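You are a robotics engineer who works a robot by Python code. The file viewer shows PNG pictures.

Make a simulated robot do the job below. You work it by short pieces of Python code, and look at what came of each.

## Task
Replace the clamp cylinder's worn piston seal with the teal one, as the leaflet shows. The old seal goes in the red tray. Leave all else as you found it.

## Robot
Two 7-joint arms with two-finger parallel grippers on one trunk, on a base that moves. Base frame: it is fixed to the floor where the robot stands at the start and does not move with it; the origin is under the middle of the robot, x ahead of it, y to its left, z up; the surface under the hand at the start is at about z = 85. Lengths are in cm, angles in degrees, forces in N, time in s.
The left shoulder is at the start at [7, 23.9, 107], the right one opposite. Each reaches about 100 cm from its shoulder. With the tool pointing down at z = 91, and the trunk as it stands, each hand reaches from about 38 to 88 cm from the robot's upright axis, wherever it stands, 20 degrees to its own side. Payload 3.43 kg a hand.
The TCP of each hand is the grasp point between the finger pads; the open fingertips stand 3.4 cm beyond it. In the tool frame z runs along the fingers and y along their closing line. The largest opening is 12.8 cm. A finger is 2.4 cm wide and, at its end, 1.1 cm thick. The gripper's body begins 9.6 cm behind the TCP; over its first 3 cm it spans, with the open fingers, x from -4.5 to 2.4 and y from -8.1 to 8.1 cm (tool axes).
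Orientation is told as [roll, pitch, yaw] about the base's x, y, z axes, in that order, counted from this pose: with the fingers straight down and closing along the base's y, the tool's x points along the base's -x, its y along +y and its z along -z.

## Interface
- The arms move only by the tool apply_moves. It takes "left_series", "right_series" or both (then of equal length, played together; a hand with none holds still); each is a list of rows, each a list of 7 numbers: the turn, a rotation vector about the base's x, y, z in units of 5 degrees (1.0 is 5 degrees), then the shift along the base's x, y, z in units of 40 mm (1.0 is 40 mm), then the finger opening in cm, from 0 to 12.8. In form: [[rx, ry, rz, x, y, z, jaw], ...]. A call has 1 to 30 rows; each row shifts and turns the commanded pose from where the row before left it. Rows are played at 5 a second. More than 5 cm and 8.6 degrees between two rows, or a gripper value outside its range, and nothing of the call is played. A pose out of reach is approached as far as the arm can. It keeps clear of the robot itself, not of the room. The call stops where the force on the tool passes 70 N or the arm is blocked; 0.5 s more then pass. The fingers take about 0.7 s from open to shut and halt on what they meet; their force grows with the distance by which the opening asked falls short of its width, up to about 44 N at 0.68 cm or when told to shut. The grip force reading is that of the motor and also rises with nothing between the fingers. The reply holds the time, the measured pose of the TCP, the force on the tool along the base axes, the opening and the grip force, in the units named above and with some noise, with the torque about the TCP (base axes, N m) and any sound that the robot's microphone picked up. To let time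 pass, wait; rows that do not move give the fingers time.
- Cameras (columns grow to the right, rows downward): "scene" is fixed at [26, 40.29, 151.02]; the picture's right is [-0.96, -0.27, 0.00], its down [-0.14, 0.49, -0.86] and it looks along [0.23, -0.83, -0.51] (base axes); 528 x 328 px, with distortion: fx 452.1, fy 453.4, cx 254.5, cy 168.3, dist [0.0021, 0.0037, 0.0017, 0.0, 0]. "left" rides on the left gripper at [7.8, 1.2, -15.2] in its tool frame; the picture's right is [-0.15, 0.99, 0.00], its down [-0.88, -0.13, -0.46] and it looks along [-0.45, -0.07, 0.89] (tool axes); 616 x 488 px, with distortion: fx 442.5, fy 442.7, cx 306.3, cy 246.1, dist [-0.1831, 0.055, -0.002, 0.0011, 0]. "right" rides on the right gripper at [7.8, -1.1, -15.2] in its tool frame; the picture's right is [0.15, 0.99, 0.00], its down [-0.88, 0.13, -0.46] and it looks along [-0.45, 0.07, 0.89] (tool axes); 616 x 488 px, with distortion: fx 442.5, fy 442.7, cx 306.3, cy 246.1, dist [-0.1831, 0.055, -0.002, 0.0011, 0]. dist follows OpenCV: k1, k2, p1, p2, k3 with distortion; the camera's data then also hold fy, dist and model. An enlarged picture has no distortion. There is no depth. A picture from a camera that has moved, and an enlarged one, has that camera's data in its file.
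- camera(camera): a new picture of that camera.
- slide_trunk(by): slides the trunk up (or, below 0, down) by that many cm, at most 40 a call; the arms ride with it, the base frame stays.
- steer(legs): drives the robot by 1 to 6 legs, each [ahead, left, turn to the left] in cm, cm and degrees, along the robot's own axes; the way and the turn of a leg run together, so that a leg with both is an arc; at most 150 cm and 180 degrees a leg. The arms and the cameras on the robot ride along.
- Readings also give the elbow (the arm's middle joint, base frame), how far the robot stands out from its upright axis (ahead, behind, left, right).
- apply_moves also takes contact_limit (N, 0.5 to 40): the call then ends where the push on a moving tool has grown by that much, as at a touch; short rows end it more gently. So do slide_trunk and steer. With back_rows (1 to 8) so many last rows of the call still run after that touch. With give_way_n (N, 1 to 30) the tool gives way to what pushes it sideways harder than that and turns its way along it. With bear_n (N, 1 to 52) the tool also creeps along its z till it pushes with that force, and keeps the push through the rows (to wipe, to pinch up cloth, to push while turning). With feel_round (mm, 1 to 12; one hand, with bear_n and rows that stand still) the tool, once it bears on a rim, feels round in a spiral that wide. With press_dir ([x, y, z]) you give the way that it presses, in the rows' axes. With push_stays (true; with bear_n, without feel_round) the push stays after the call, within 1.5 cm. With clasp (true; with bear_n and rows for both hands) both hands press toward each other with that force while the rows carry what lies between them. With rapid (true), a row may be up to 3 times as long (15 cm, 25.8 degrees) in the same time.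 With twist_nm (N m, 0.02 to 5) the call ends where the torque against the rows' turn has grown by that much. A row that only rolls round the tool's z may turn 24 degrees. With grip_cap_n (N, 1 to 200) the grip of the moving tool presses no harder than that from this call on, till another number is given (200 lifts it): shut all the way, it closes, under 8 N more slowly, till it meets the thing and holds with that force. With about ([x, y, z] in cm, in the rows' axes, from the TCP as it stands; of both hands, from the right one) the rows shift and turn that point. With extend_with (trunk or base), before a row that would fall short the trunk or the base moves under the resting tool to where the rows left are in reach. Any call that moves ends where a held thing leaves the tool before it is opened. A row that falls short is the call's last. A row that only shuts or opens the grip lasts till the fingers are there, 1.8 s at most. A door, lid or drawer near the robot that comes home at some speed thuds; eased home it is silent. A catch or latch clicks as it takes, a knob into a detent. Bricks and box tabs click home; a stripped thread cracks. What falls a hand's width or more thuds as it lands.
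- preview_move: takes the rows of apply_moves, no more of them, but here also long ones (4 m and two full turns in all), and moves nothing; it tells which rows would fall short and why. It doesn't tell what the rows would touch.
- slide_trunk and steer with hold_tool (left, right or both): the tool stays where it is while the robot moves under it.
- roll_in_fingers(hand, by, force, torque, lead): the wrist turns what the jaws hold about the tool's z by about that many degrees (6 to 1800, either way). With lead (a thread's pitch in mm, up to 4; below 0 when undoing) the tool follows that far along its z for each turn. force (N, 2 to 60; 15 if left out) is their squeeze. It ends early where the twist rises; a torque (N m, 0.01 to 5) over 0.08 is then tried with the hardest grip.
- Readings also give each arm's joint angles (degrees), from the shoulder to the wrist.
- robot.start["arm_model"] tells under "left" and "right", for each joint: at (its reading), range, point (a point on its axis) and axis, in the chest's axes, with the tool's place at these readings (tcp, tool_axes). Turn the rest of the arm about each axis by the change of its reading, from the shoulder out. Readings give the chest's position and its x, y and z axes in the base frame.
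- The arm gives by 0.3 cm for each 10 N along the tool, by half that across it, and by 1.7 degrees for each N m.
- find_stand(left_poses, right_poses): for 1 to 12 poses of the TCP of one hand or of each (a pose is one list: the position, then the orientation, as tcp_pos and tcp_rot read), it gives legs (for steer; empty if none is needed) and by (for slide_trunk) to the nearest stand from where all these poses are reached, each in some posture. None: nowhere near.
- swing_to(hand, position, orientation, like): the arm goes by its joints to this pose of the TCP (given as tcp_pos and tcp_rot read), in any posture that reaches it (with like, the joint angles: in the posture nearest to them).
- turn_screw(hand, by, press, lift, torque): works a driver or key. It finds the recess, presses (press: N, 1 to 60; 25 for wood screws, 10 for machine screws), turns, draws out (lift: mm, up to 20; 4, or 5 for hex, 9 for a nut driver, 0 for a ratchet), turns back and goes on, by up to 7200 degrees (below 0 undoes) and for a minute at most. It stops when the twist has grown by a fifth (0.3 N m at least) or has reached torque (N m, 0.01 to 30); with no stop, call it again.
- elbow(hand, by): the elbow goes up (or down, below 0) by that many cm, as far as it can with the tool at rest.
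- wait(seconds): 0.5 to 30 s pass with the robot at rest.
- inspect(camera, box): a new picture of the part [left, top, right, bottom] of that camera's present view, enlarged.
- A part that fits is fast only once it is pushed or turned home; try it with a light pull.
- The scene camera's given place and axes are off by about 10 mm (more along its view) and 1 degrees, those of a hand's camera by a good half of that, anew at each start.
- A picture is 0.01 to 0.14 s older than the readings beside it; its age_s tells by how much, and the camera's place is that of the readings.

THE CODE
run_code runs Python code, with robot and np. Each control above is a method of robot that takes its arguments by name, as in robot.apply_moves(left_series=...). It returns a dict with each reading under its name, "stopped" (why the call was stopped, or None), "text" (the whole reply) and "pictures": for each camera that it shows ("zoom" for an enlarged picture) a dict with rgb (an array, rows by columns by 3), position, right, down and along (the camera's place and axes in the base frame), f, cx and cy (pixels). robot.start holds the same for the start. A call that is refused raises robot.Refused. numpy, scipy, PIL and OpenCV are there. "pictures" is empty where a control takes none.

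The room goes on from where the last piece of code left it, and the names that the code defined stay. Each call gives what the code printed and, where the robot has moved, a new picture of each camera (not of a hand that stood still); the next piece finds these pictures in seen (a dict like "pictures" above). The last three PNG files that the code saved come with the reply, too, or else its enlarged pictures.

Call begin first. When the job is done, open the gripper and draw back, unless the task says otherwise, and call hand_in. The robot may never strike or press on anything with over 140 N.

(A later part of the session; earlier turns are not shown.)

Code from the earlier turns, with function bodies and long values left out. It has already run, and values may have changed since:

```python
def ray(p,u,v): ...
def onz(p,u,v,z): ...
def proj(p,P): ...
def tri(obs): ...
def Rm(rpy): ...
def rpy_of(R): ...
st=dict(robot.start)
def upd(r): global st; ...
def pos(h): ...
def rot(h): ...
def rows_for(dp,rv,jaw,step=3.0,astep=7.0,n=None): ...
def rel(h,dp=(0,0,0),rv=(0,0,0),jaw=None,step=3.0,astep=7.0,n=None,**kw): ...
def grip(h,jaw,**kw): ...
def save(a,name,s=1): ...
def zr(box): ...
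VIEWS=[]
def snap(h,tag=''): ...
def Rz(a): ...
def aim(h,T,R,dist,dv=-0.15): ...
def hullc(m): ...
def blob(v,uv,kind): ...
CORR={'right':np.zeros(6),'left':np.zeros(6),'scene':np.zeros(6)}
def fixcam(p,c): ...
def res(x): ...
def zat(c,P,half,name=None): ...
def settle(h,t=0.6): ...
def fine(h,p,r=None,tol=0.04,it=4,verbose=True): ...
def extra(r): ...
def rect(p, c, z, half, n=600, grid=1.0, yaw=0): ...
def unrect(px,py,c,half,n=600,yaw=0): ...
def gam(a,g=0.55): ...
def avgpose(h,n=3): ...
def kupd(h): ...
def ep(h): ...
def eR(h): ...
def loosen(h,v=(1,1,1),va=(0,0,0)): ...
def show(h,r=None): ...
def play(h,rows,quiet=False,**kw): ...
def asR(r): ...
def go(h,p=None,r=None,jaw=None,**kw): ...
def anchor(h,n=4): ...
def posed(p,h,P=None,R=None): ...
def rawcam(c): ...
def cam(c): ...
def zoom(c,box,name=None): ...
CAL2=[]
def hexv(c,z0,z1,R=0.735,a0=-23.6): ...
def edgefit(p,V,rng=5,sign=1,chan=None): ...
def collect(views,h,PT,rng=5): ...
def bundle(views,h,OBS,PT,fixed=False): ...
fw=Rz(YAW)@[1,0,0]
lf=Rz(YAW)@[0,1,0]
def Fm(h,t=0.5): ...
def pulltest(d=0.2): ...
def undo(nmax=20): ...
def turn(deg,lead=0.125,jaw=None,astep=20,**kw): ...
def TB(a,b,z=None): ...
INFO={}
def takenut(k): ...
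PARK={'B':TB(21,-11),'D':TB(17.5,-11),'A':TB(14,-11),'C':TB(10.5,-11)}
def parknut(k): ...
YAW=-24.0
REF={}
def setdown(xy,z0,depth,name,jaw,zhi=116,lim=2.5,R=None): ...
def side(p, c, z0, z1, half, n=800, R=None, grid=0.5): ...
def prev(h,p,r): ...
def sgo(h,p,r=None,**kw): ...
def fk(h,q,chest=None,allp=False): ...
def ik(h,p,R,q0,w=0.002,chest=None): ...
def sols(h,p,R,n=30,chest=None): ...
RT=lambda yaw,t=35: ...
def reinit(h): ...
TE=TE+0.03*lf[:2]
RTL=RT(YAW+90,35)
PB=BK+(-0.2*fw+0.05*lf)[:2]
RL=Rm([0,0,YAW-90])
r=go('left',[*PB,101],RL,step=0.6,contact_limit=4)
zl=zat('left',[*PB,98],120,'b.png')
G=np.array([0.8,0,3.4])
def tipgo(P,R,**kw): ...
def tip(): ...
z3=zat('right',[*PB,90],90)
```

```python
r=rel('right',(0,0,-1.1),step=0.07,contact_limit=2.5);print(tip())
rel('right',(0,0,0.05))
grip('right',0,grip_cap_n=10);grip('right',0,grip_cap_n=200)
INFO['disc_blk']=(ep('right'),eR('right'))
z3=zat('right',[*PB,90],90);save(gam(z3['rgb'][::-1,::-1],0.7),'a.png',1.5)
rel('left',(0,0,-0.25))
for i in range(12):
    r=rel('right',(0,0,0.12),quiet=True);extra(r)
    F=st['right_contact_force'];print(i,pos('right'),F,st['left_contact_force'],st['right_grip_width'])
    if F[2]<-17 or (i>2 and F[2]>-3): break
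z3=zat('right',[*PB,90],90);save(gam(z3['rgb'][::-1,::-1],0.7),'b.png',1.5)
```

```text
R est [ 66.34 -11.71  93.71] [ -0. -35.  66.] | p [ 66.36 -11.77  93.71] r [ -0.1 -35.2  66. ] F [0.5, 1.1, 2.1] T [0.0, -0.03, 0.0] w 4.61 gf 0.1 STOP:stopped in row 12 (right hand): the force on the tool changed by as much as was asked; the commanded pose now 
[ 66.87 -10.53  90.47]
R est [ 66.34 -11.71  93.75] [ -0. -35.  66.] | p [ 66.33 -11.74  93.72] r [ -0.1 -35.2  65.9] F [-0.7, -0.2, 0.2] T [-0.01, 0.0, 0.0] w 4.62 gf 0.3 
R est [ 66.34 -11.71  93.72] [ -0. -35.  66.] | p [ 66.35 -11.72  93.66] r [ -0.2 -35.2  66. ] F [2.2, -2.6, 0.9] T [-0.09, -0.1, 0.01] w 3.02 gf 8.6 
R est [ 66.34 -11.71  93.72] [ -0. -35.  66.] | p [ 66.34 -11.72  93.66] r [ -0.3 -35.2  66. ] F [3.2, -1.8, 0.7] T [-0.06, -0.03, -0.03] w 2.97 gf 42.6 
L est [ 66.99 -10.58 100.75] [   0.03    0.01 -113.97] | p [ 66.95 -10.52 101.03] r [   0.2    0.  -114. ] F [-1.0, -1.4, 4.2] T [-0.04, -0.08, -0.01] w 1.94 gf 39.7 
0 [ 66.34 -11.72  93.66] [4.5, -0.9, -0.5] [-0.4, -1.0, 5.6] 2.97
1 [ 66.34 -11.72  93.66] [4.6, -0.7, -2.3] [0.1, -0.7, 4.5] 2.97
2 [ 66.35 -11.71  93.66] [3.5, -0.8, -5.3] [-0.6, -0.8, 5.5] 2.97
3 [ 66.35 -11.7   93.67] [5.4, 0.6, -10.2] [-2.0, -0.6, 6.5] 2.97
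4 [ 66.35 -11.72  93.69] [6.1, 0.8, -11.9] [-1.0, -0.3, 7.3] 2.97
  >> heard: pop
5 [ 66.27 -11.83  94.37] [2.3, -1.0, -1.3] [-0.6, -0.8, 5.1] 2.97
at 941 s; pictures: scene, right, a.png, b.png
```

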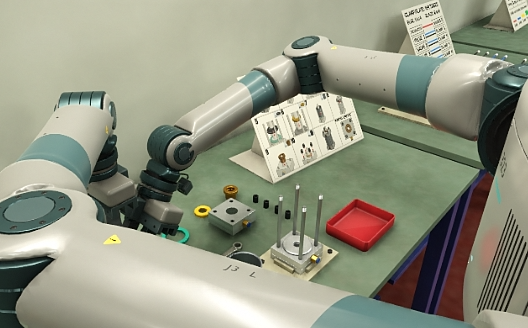

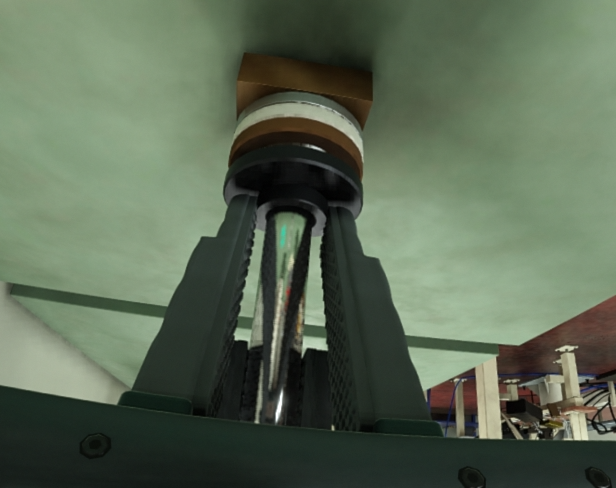

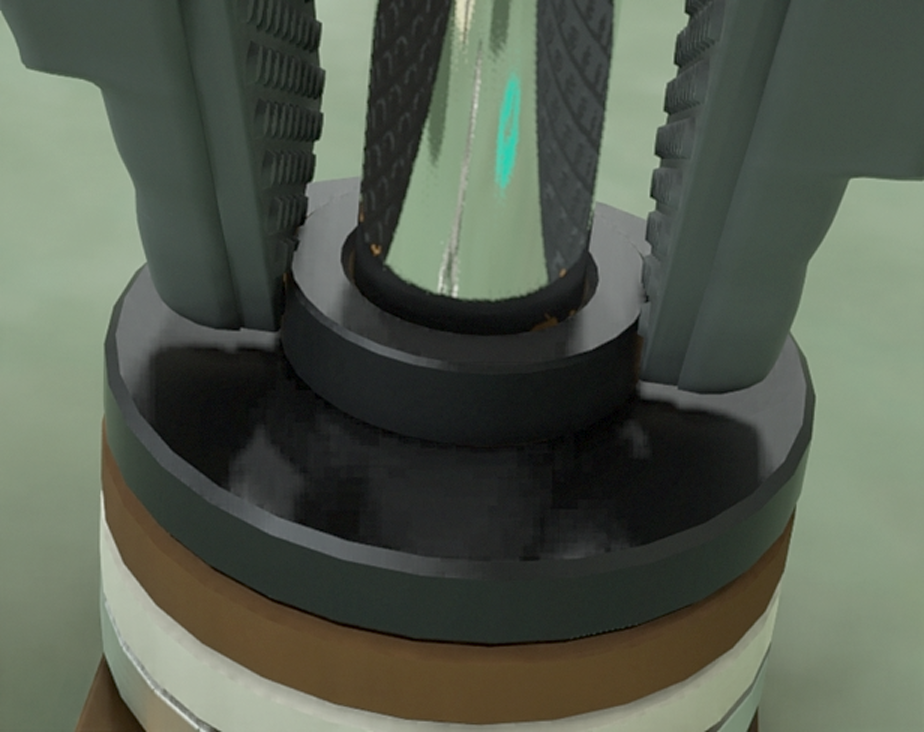

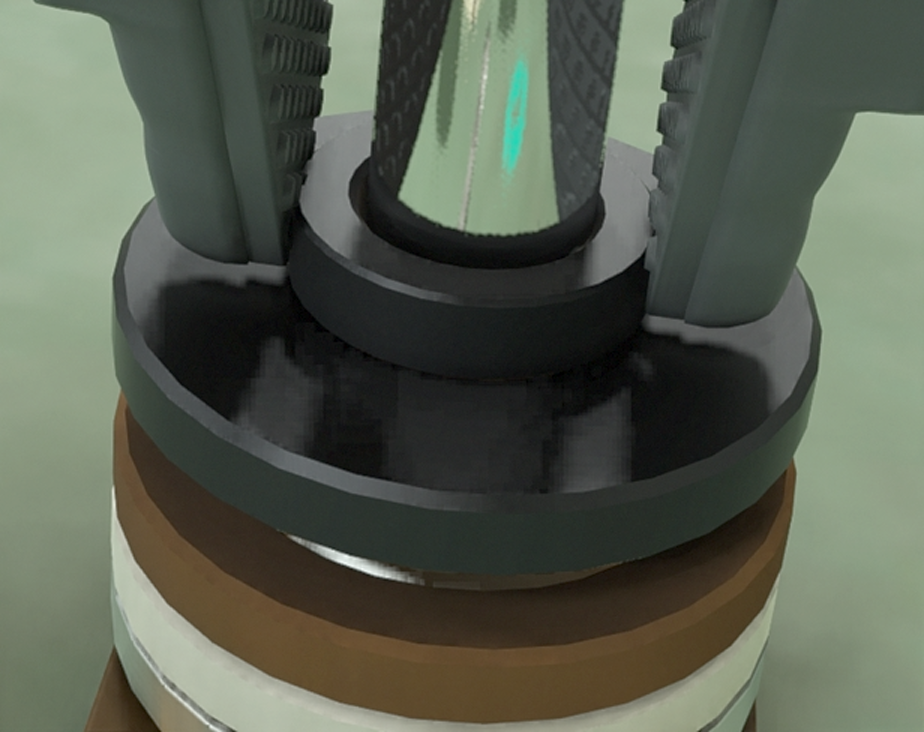

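```python
rel('right',fw*0.06);rel('right',(0,0,1.5),step=0.3,contact_limit=4)
rel('left',(0,0,0.25),quiet=True);grip('left',4.0)
rel('left',(0,0,8),step=1.5,contact_limit=5)
LAWAY=np.r_[PB,112]+lf*16
sgo('left',LAWAY,RL)
z3=zat('right',[*PB,91],90);save(gam(z3['rgb'][::-1,::-1],0.7),'a.png',1.5)
r=rel('right',(0,0,9),step=0.5,contact_limit=4)
z3=zat('right',[*PB,101],90);save(gam(z3['rgb'][::-1,::-1],0.7),'b.png',1.5)
```

```text
R est [ 66.39 -11.74  94.43] [ -0.02 -35.    66.  ] | p [ 66.27 -11.84  94.39] r [  0.  -35.1  66. ] F [0.9, 0.4, -0.7] T [0.01, -0.03, -0.04] w 2.97 gf 42.1 
R est [ 66.39 -11.75  95.4 ] [ -0.02 -35.    66.  ] | p [ 66.39 -11.79  95.4 ] r [  0.  -35.2  65.9] F [0.8, 0.3, -0.5] T [-0.01, -0.05, 0.01] w 2.97 gf 42.1 STOP:stopped in row 5 (right hand): the force on the tool changed by as much as was asked; the commanded pose now l
L est [ 66.99 -10.57 101.01] [   0.01   -0.01 -113.96] | p [ 66.98 -10.51 101.03] r [  -0.1   -0.2 -113.9] F [-0.3, -0.5, -1.2] T [-0.01, -0.01, 0.0] w 4.03 gf 0.1 
L est [ 66.98 -10.57 109.02] [   0.01   -0.01 -113.96] | p [ 66.82 -10.63 109.08] r [  -0.1   -0.2 -113.9] F [-0.5, 0.5, 0.2] T [0.01, 0.0, -0.01] w 4.03 gf 0.2 
L est [ 73.45   4.06 112.  ] [   0.    0. -114.] | p [ 73.5    4.01 111.97] r [  -0.1   -0.3 -114. ] F [0.2, -0.1, 0.2] T [-0.05, 0.01, -0.01] w 4.03 gf 0.0 
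R est [ 66.4  -11.75 104.41] [ -0.03 -35.    66.  ] | p [ 66.5  -11.78 104.42] r [ -0.1 -34.9  66. ] F [-0.3, 0.5, -1.3] T [0.03, 0.04, 0.04] w 2.97 gf 42.7
at 955 s; pictures: scene, right, left, a.png, b.png
```

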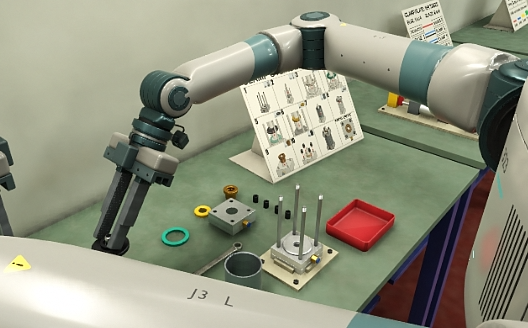

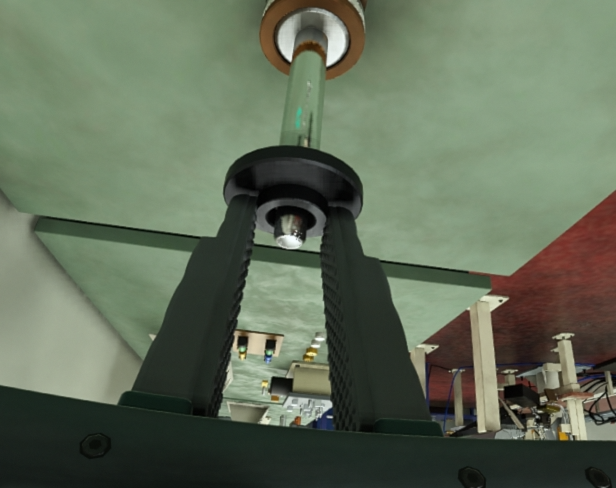

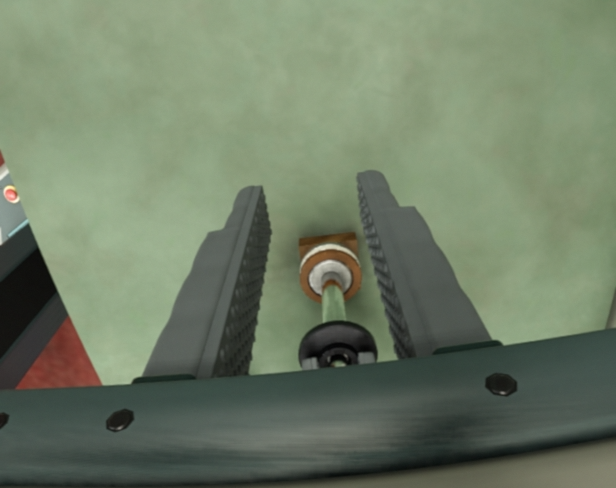

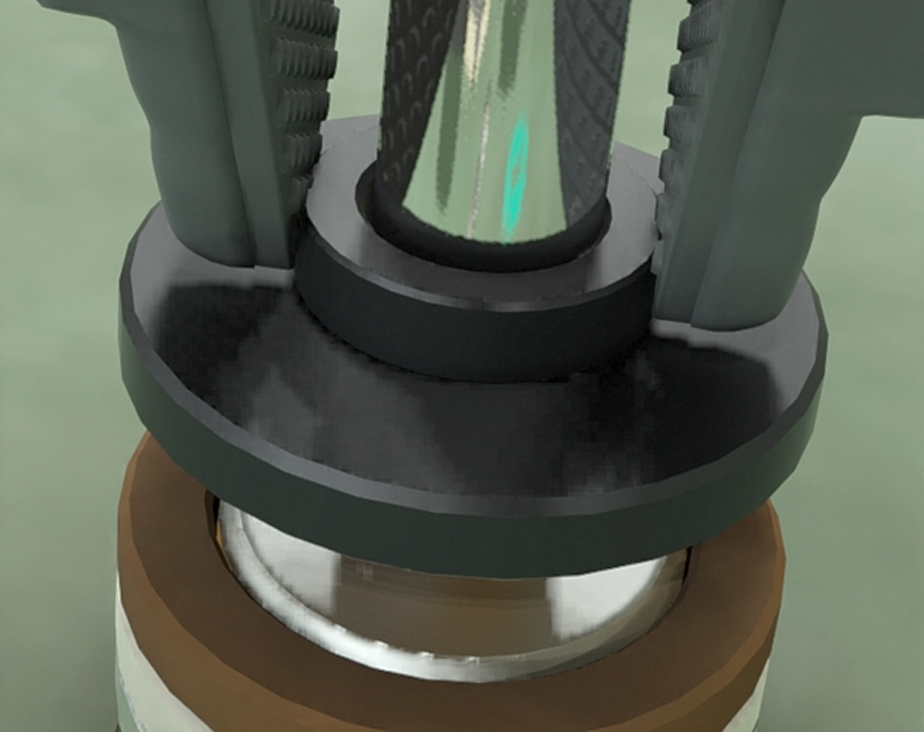

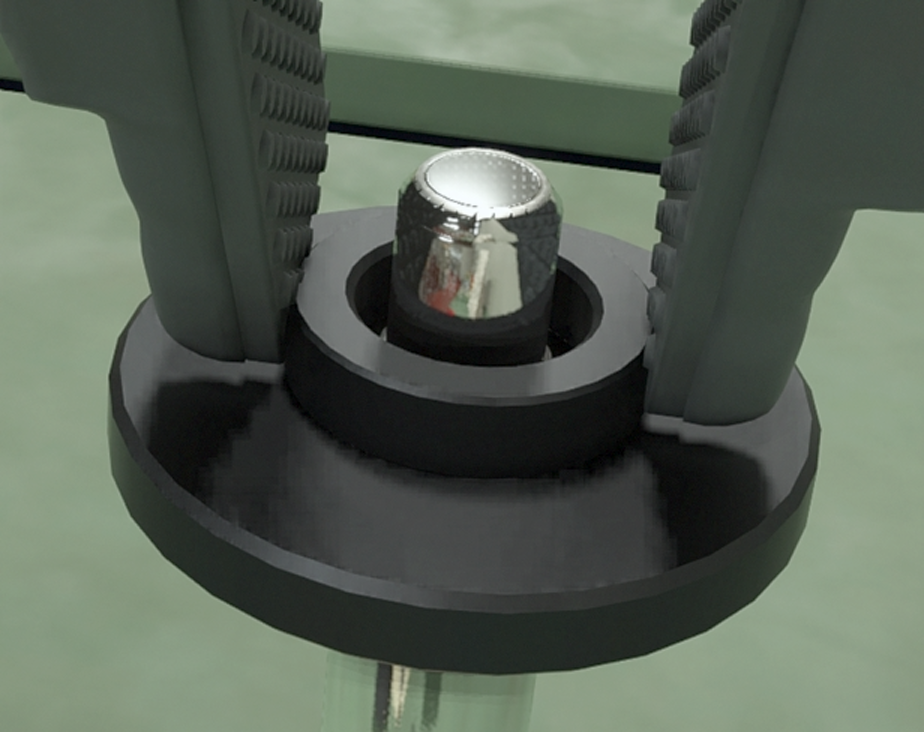

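```python
r=rel('right',(0,0,6),step=0.5,contact_limit=4);assert not r['stopped']
PARK['disc']=TB(26,24)
off=(RTL@G)
setdown(PARK['disc']-off[:2],86.2-off[2]+1.2,2.2,'disc',None,zhi=110,R=RTL);print(tip())
z3=zat('right',[*PARK['disc'],86],90);save(gam(z3['rgb'][::-1,::-1],0.7),'a.png',1.5)
```

```text
R est [ 66.4  -11.76 110.41] [ -0.03 -35.    66.  ] | p [ 66.45 -11.97 110.41] r [ -0.1 -34.9  65.9] F [-0.8, -0.6, -0.5] T [0.0, 0.02, -0.01] w 2.97 gf 43.0 
R est [ 71.88 -24.12  91.08] [ -0.   -35.02  65.97] | p [ 71.92 -24.04  91.12] r [  0.  -35.1  65.8] F [-0.4, 0.1, -1.5] T [-0.01, 0.01, 0.03] w 2.97 gf 42.1 
R est [ 71.87 -24.14  89.36] [  0.02 -35.02  65.99] | p [ 71.86 -24.09  89.36] r [  0.3 -35.4  65.8] F [1.1, 0.1, 0.8] T [0.1, -0.02, 0.0] w 2.97 gf 42.2 STOP:stopped in row 14 (right hand): the force on the tool changed by as much as was asked; the commanded pose now 
R est [ 71.87 -24.14  89.36] [  0.02 -35.02  65.99] | p [ 71.86 -24.09  89.36] r [  0.3 -35.4  65.8] F [0.2, 1.2, 0.6] T [0.07, -0.01, -0.02] w 2.97 gf 42.4 
[ 72.4  -22.96  86.12]
at 968 s; pictures: scene, right, a.png
```

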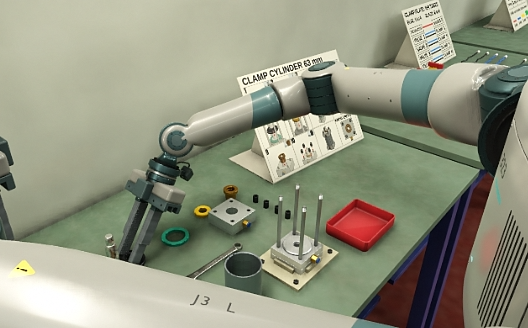

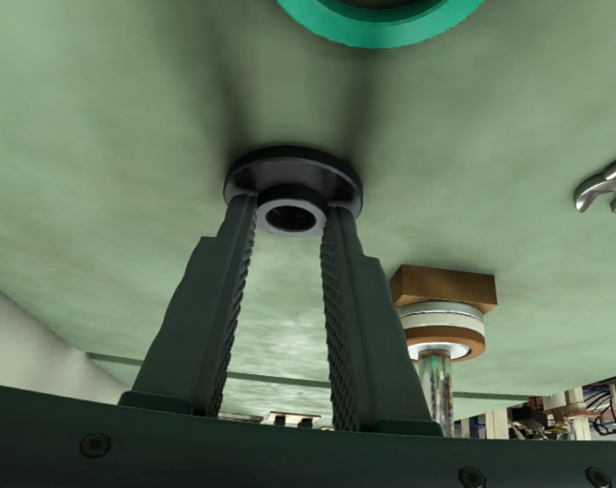

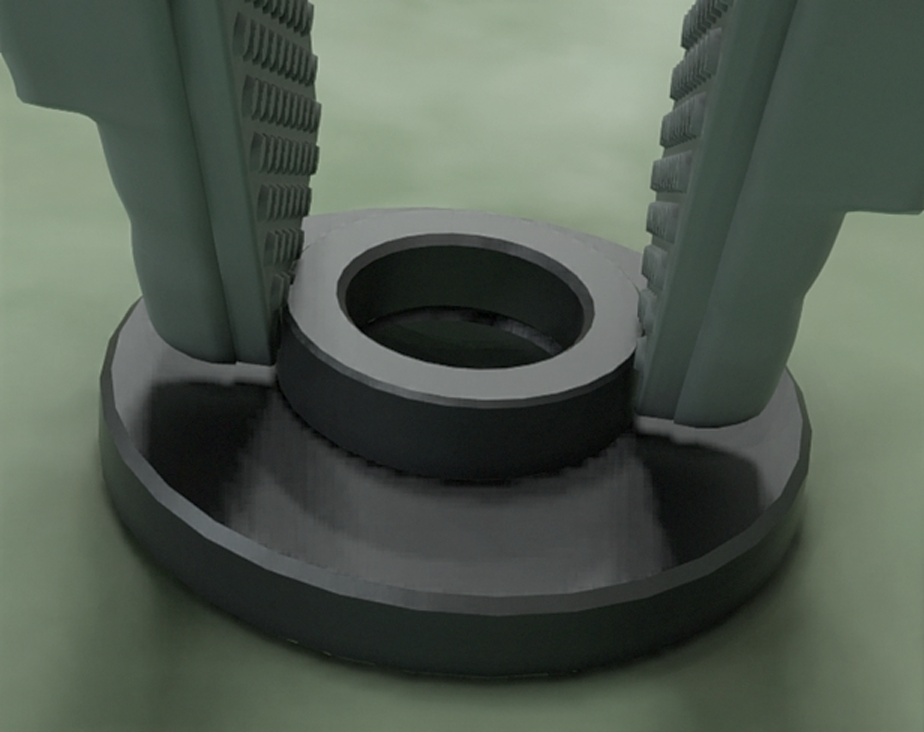

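```python
grip('right',4.6)
rel('right',(0,0,3),step=1,quiet=True)
sgo('right',np.r_[PB,93]-lf*8-RTL@G,RTL,jaw=7.6,quiet=True,step=2);anchor('right',4)
z3=zat('right',[*PB,89],90);save(gam(side(z3,PB,86.5,91,4,R=3.1),0.8),'c.png')
tipgo(np.r_[PB,91.0],RTL,step=0.7,contact_limit=4)
tipgo(np.r_[PB,88.95],RTL,step=0.3,contact_limit=3);print(tip())
z3=zat('right',[*PB,89],110);save(gam(z3['rgb'][::-1,::-1],0.7),'a.png',1.5)
save(gam(side(z3,PB,85.5,91.5,4.5),0.7),'b.png')
```

```text
R est [ 71.87 -24.14  89.35] [  0.01 -35.01  65.97] | p [ 71.84 -24.13  89.33] r [ -0.1 -34.9  65.8] F [0.7, 0.3, 0.5] T [0.0, 0.05, 0.01] w 4.56 gf 0.5 
R est [ 63.05 -19.    96.25] [  0.02 -34.99  65.97] | p [ 63.   -19.    96.26] r [  0.  -34.8  65.9] F [0.4, -0.7, 0.3] T [0.01, 0.01, -0.01] w 7.55 gf 0.1 
R est [ 66.34 -11.7   94.26] [ -0. -35.  66.] | p [ 66.26 -11.71  94.38] r [  0.  -34.7  65.9] F [-0.8, 0.4, -0.3] T [0.0, -0.02, 0.01] w 7.55 gf 0.2 
R est [ 66.33 -11.7   92.19] [ -0. -35.  66.] | p [ 66.17 -11.57  92.19] r [  0.  -34.8  65.9] F [0.5, 0.6, -0.2] T [-0.01, 0.02, -0.01] w 7.55 gf 0.1 
[ 66.86 -10.51  88.95]
at 980 s; pictures: scene, right, c.png, a.png, b.png
```

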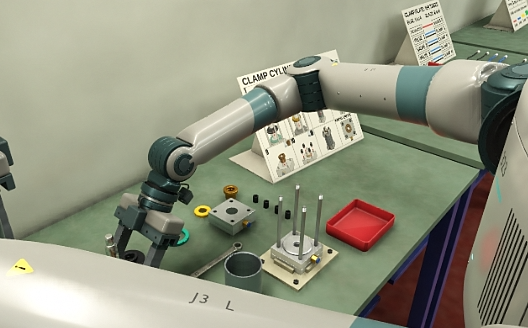

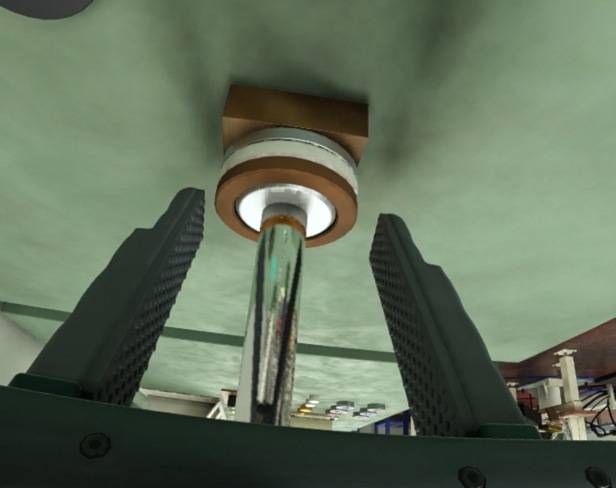

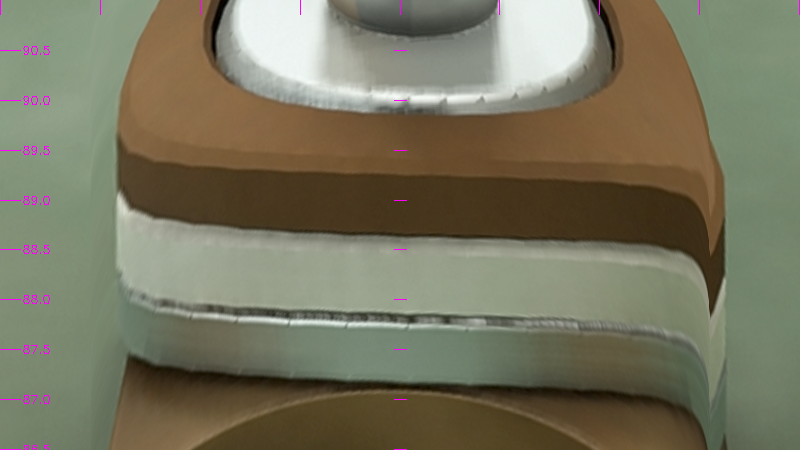

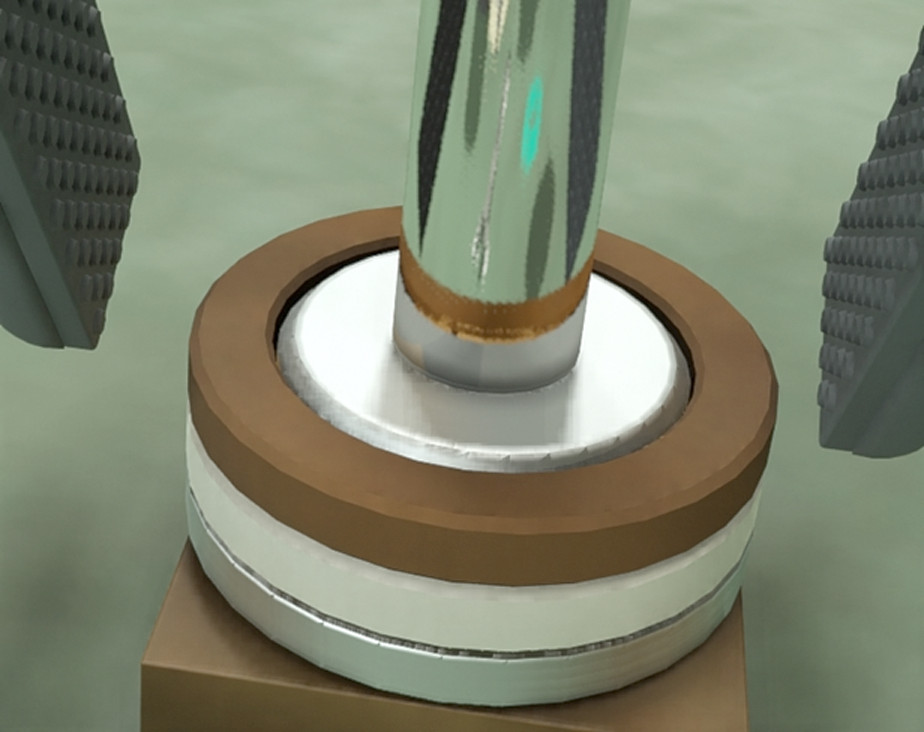

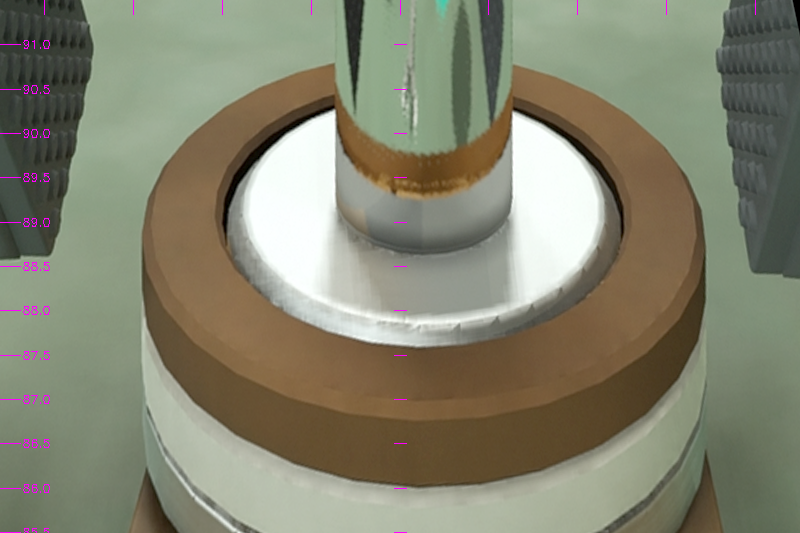

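```python
PB=PB+0.27*fw[:2]
tipgo(np.r_[PB,88.95],RTL)
grip('right',0,grip_cap_n=8);grip('right',0,grip_cap_n=18)
INFO['seal_blk']=(ep('right'),eR('right'))
z3=zat('right',[*PB,89],110);save(gam(z3['rgb'][::-1,::-1],0.7),'a.png',1.5)
for i in range(3): rel('right',(0,0,0.12))
settle('right')
z3=zat('right',[*PB,89],110);save(gam(z3['rgb'][::-1,::-1],0.7),'b.png',1.5)
```

```text
R est [ 66.58 -11.81  92.19] [ -0. -35.  66.] | p [ 66.55 -11.71  92.13] r [  0.  -34.7  65.9] F [0.2, 0.0, -0.5] T [-0.02, 0.01, -0.01] w 7.55 gf 0.0 
R est [ 66.58 -11.8   92.18] [  0.02 -35.    65.99] | p [ 66.52 -11.7   92.11] r [  0.2 -35.   65.9] F [-0.7, 0.2, 0.4] T [0.0, 0.0, -0.01] w 6.17 gf 5.8 
R est [ 66.58 -11.8   92.18] [  0.02 -35.    65.99] | p [ 66.52 -11.7   92.11] r [  0.2 -35.   65.9] F [-0.7, 0.8, 0.1] T [0.0, 0.0, -0.04] w 6.17 gf 15.9 
R est [ 66.58 -11.8   92.3 ] [  0.02 -35.    65.99] | p [ 66.59 -11.78  92.25] r [  0.3 -35.   65.8] F [-0.7, -1.3, -0.5] T [-0.02, 0.02, 0.01] w 6.12 gf 15.4 
R est [ 66.58 -11.8   92.42] [  0.02 -35.    65.99] | p [ 66.53 -11.81  92.44] r [  0.2 -35.   65.8] F [0.0, -0.2, -0.3] T [-0.05, 0.0, -0.02] w 6.12 gf 15.7 
R est [ 66.58 -11.8   92.53] [  0.02 -35.    65.99] | p [ 66.59 -11.71  92.41] r [  0.2 -35.   65.8] F [0.4, -0.2, 0.5] T [-0.02, -0.02, -0.02] w 6.12 gf 15.5 
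R est [ 66.58 -11.8   92.53] [  0.02 -35.    65.99] | p [ 66.59 -11.71  92.43] r [  0.2 -35.   65.8] F [-0.8, 0.2, 0.4] T [0.0, 0.0, 0.03] w 6.12 gf 15.9
at 985 s; pictures: scene, right, a.png, b.png
```

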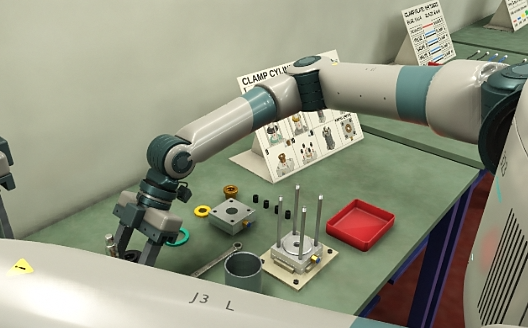

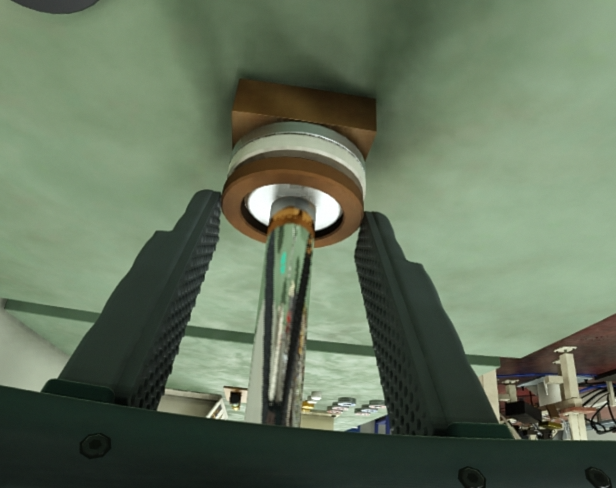

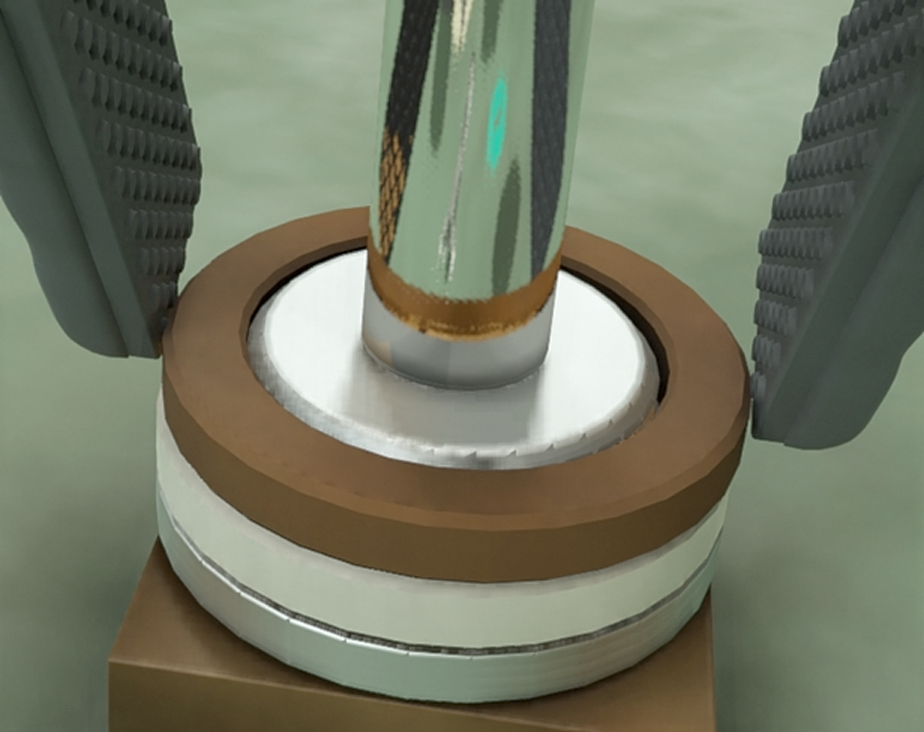

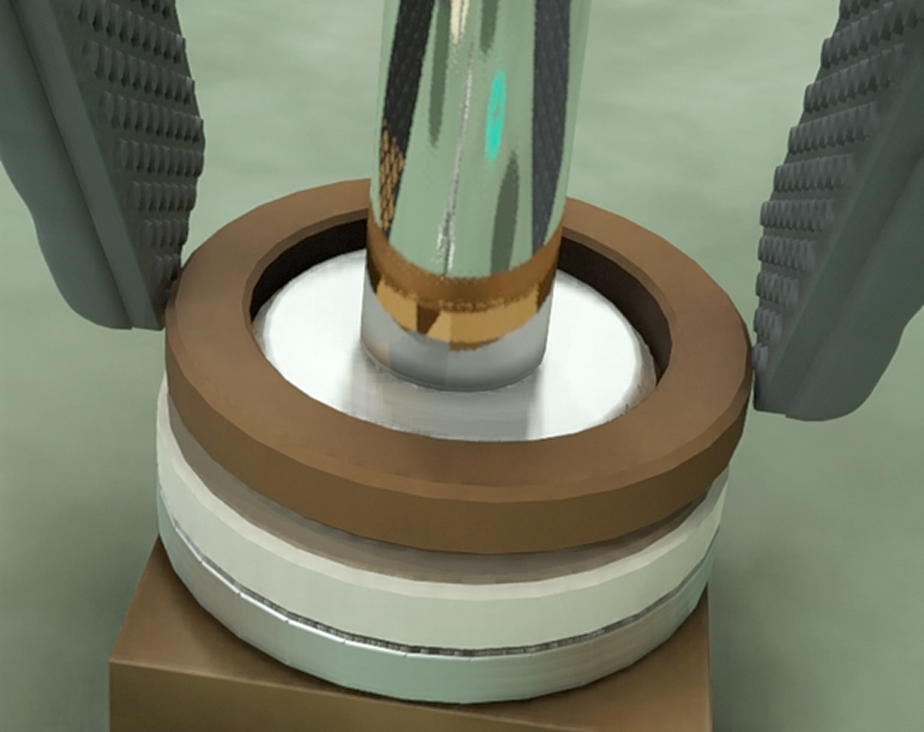

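```python
r=rel('right',(0,0,1.2),step=0.2,contact_limit=3)
REF['seal_above']=zat('right',[*PB,89.5],110);INFO['seal_above']=(ep('right'),eR('right'))
save(gam(REF['seal_above']['rgb'][::-1,::-1],0.7),'b.png',1.5)
r=rel('right',(0,0,17),step=0.6,contact_limit=4);assert not r['stopped']
print(tip())
p0=fixcam(CAL2[4],CORR['right'])
v=fixcam(posed(VIEWS[2],'right',VIEWS[2]['tcp'],VIEWS[2]['R']),CORR['right'])
TR=TB(-3.6,-18.7)
save(rect(v,TR,87.8,9,yaw=YAW),'a.png')
print(prev('right',np.r_[TR,108]-RTL@G,RTL))
```

```text
R est [ 66.58 -11.8   93.73] [  0.02 -35.    65.99] | p [ 66.54 -11.71  93.78] r [  0.2 -35.   65.8] F [0.7, 0.2, -0.8] T [-0.02, 0.0, 0.02] w 6.12 gf 15.2 
R est [ 66.58 -11.8  110.76] [  0.02 -35.    65.99] | p [ 66.56 -11.86 111.04] r [  0.2 -35.   65.8] F [0.2, 1.0, -0.1] T [-0.02, -0.01, 0.05] w 6.12 gf 15.9 
[ 67.1  -10.62 107.51]
True
at 994 s; pictures: scene, right, b.png, a.png
```

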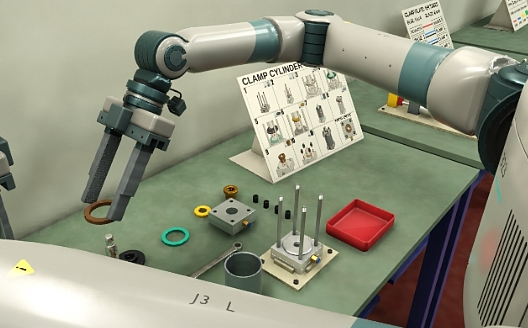

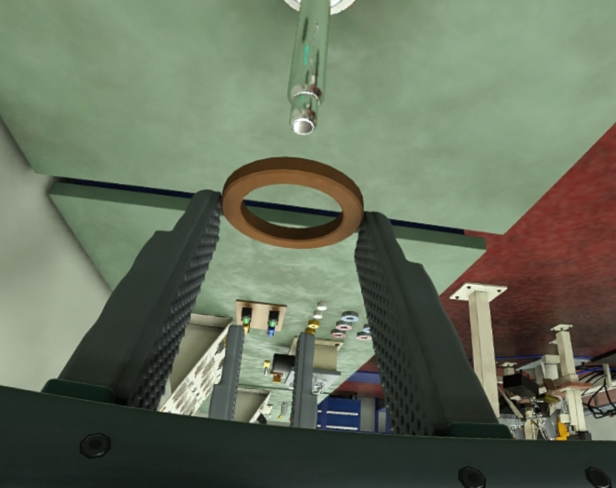

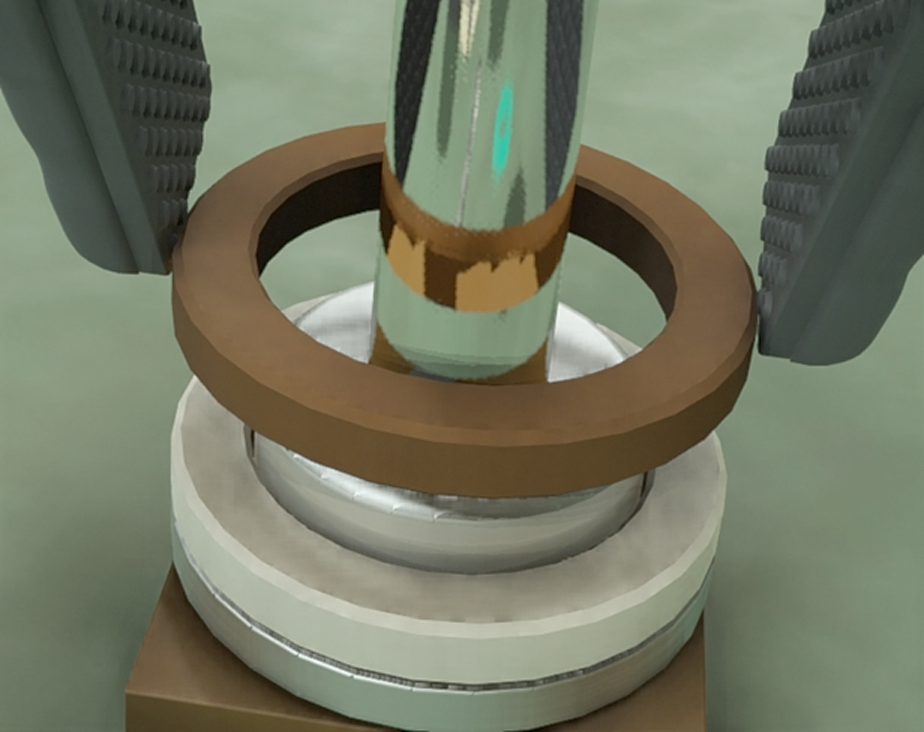

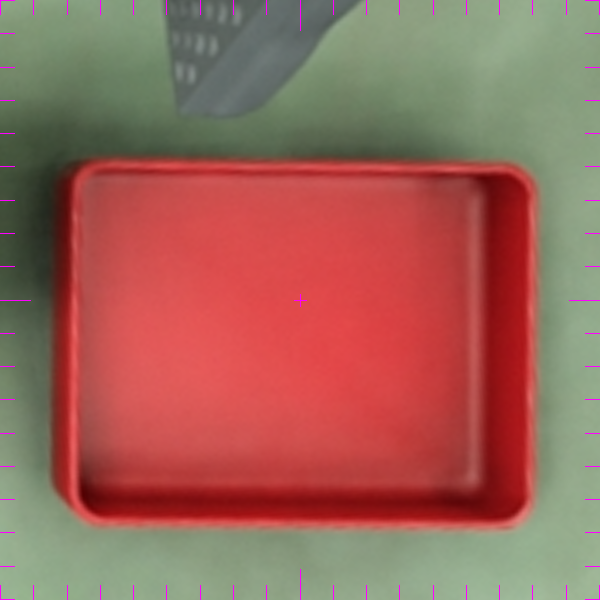

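```python
TR=TB(-4.9,-18.3)
sgo('right',np.r_[TR,108]-RTL@G,RTL,step=2,quiet=True)
sgo('right',np.r_[TR,91]-RTL@G,RTL,step=1.5,quiet=True);anchor('right',2);print(st['right_joint angles'],st['right_elbow'])
z3=cam('right');save(rect(z3,TR,87.8,9,yaw=YAW),'a.png')
zs=zat('scene',[*TR,88],60);save(zs,'c.png',2)
```

```text
R est [ 26.29 -49.93  94.31] [ -0.03 -35.02  65.97] | p [ 26.26 -49.81  94.44] r [ -0.3 -35.1  66.2] F [0.0, 0.9, -1.0] T [-0.01, 0.01, 0.03] w 6.12 gf 15.7 
[88.9, 119.8, -110.6, 125.0, 113.1, -57.6, -74.8] [-11.79, -62.82, 124.98]
at 1004 s; pictures: scene, right, a.png, c.png
```

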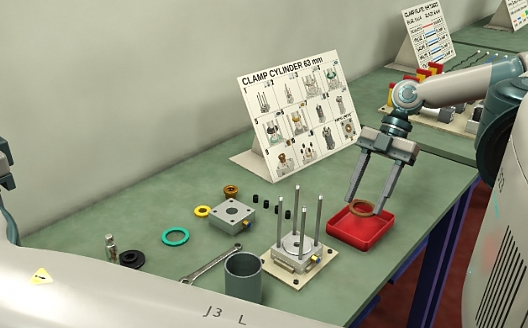

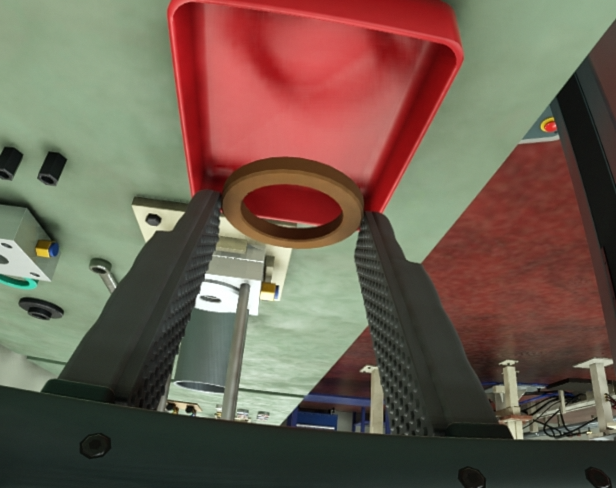

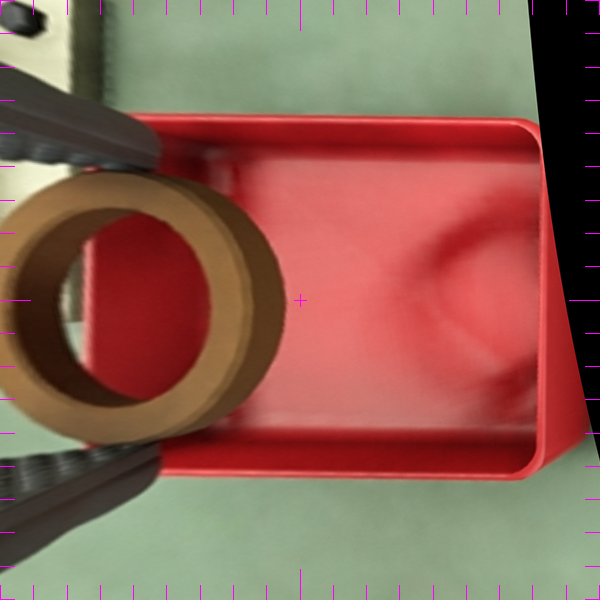

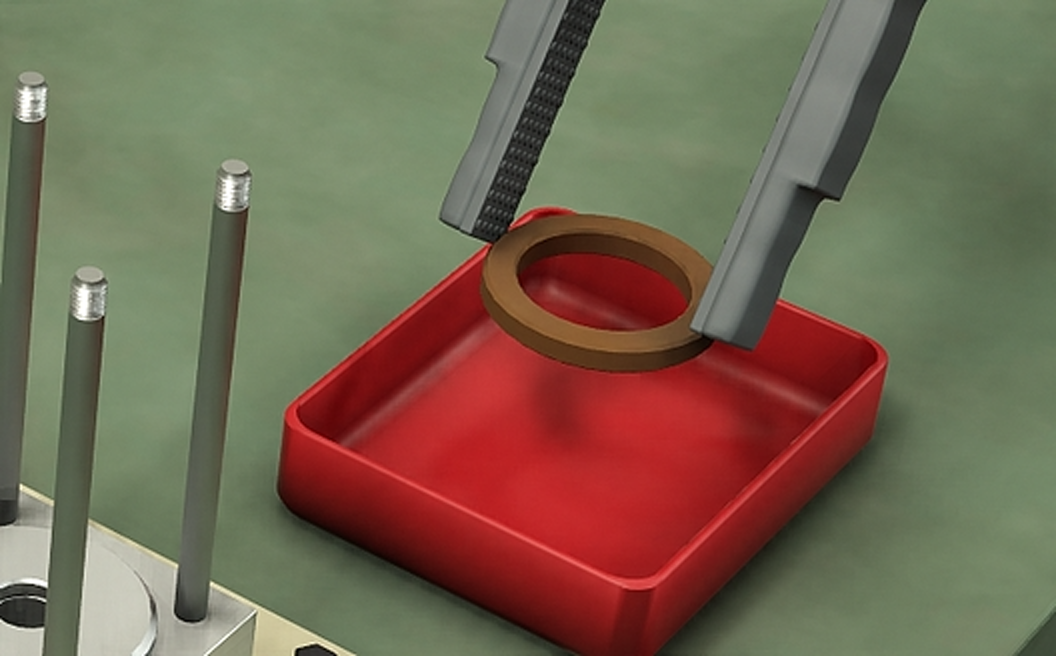

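```python
rel('right',fw*0.1+[0,0,-4],step=0.5,contact_limit=3)
r=rel('right',(0,0,-1.8),step=0.12,contact_limit=2.5);print(tip())
assert r['stopped'] and tip()[2]<86.3
grip('right',6.9)
rel('right',(0,0,5),step=0.6,contact_limit=3)
zs=zat('scene',[*TR,88],60);save(zs,'c.png',2)
sgo('right',np.r_[TR,108]-RTL@G,RTL,step=2,quiet=True)
sgo('right',np.r_[TE,108]-RTL@G,RTL,jaw=7.8,step=2.5,quiet=True);print(st['right_joint angles'],st['right_elbow'])
```

```text
R est [ 26.37 -49.96  90.32] [ -0.03 -35.02  65.97] | p [ 26.29 -49.88  90.43] r [ -0.2 -35.1  66.2] F [-0.4, 0.6, -0.4] T [0.01, 0.01, -0.04] w 6.12 gf 15.7 
R est [ 26.36 -49.97  89.03] [ -0.03 -35.02  65.97] | p [ 26.27 -49.99  89.03] r [ -0.2 -35.1  66.2] F [0.1, -0.3, 0.1] T [0.05, 0.0, 0.03] w 6.12 gf 14.9 STOP:stopped in row 16 (right hand): the force on the tool changed by as much as was asked; the commanded pose now 
[ 26.89 -48.78  85.79]
R est [ 26.36 -49.96  89.05] [ -0.02 -35.04  66.01] | p [ 26.34 -49.86  89.08] r [  0.  -35.1  66.2] F [-0.2, 0.4, -0.2] T [0.01, -0.02, 0.0] w 6.94 gf 0.1 
R est [ 26.35 -49.95  94.04] [ -0.02 -35.04  66.01] | p [ 26.27 -49.82  94.02] r [  0.  -35.1  66.2] F [0.0, 0.2, 0.0] T [-0.01, 0.0, 0.02] w 6.94 gf 0.0 
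[82.4, 62.5, -73.3, 93.4, 107.8, -71.6, -37.7] [29.69, -60.35, 125.35]
at 1020 s; pictures: scene, right, c.png
```

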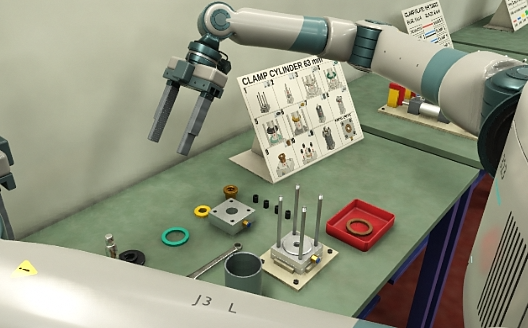

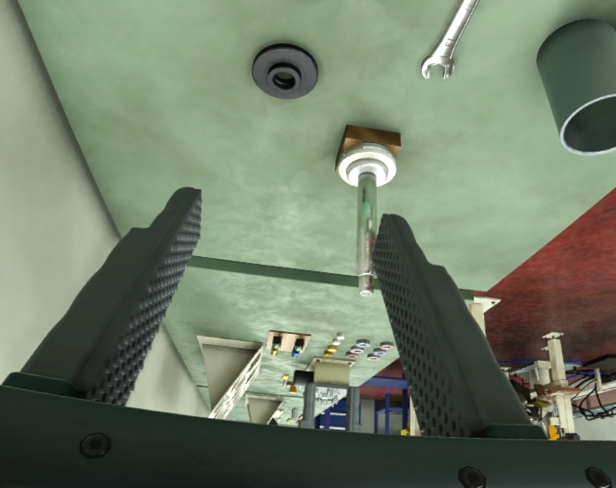

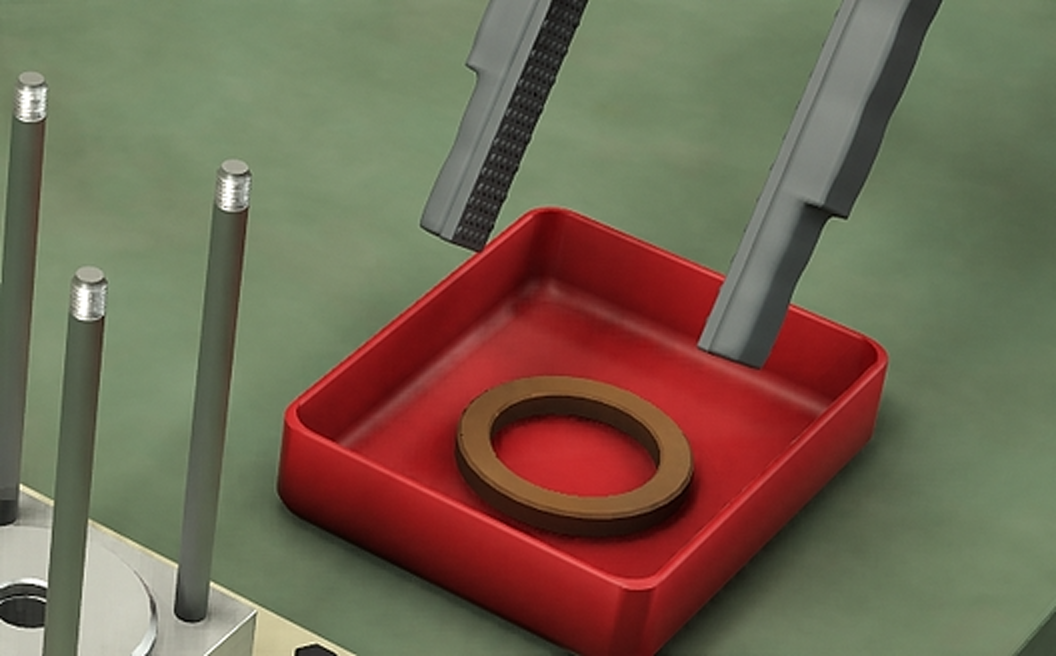

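```python
sgo('right',np.r_[TE,89]-RTL@G,RTL,step=1.5,quiet=True);anchor('right',4)
z3=zat('right',[*TE,85.8],110);save(rect(z3,TE,85.8,4,yaw=YAW),'a.png')
tipgo(np.r_[TE,86.2],RTL,step=0.4,contact_limit=3)
r=rel('right',(0,0,-1.1),step=0.08,contact_limit=2.5);print(tip())
rel('right',(0,0,0.12))
z3=zat('right',[*TE,85.8],110);save(gam(side(z3,TE,83,88.5,4.5),0.8),'b.png')
```

```text
R est [ 66.32 -34.25  92.26] [ -0.01 -34.94  66.06] | p [ 66.39 -34.19  92.25] r [ -0.2 -34.9  66.2] F [0.0, 0.2, 0.1] T [-0.01, 0.02, -0.02] w 7.85 gf 0.1 
R est [ 66.29 -34.32  89.44] [ -0. -35.  66.] | p [ 66.21 -34.34  89.44] r [ -0.2 -34.9  66.2] F [0.7, 0.4, 0.0] T [0.01, -0.01, 0.01] w 7.85 gf 0.1 
R est [ 66.29 -34.33  88.35] [ -0. -35.  66.] | p [ 66.35 -34.39  88.46] r [ -0.1 -34.9  66.2] F [-0.8, -1.7, 1.9] T [0.02, 0.09, 0.06] w 7.85 gf 0.0 
[ 66.82 -33.14  85.11]
R est [ 66.29 -34.33  88.47] [ -0. -35.  66.] | p [ 66.35 -34.38  88.46] r [ -0.1 -34.8  66.2] F [0.9, -1.7, 1.8] T [0.01, 0.08, 0.05] w 7.85 gf 0.1
at 1032 s; pictures: scene, right, a.png, b.png
```

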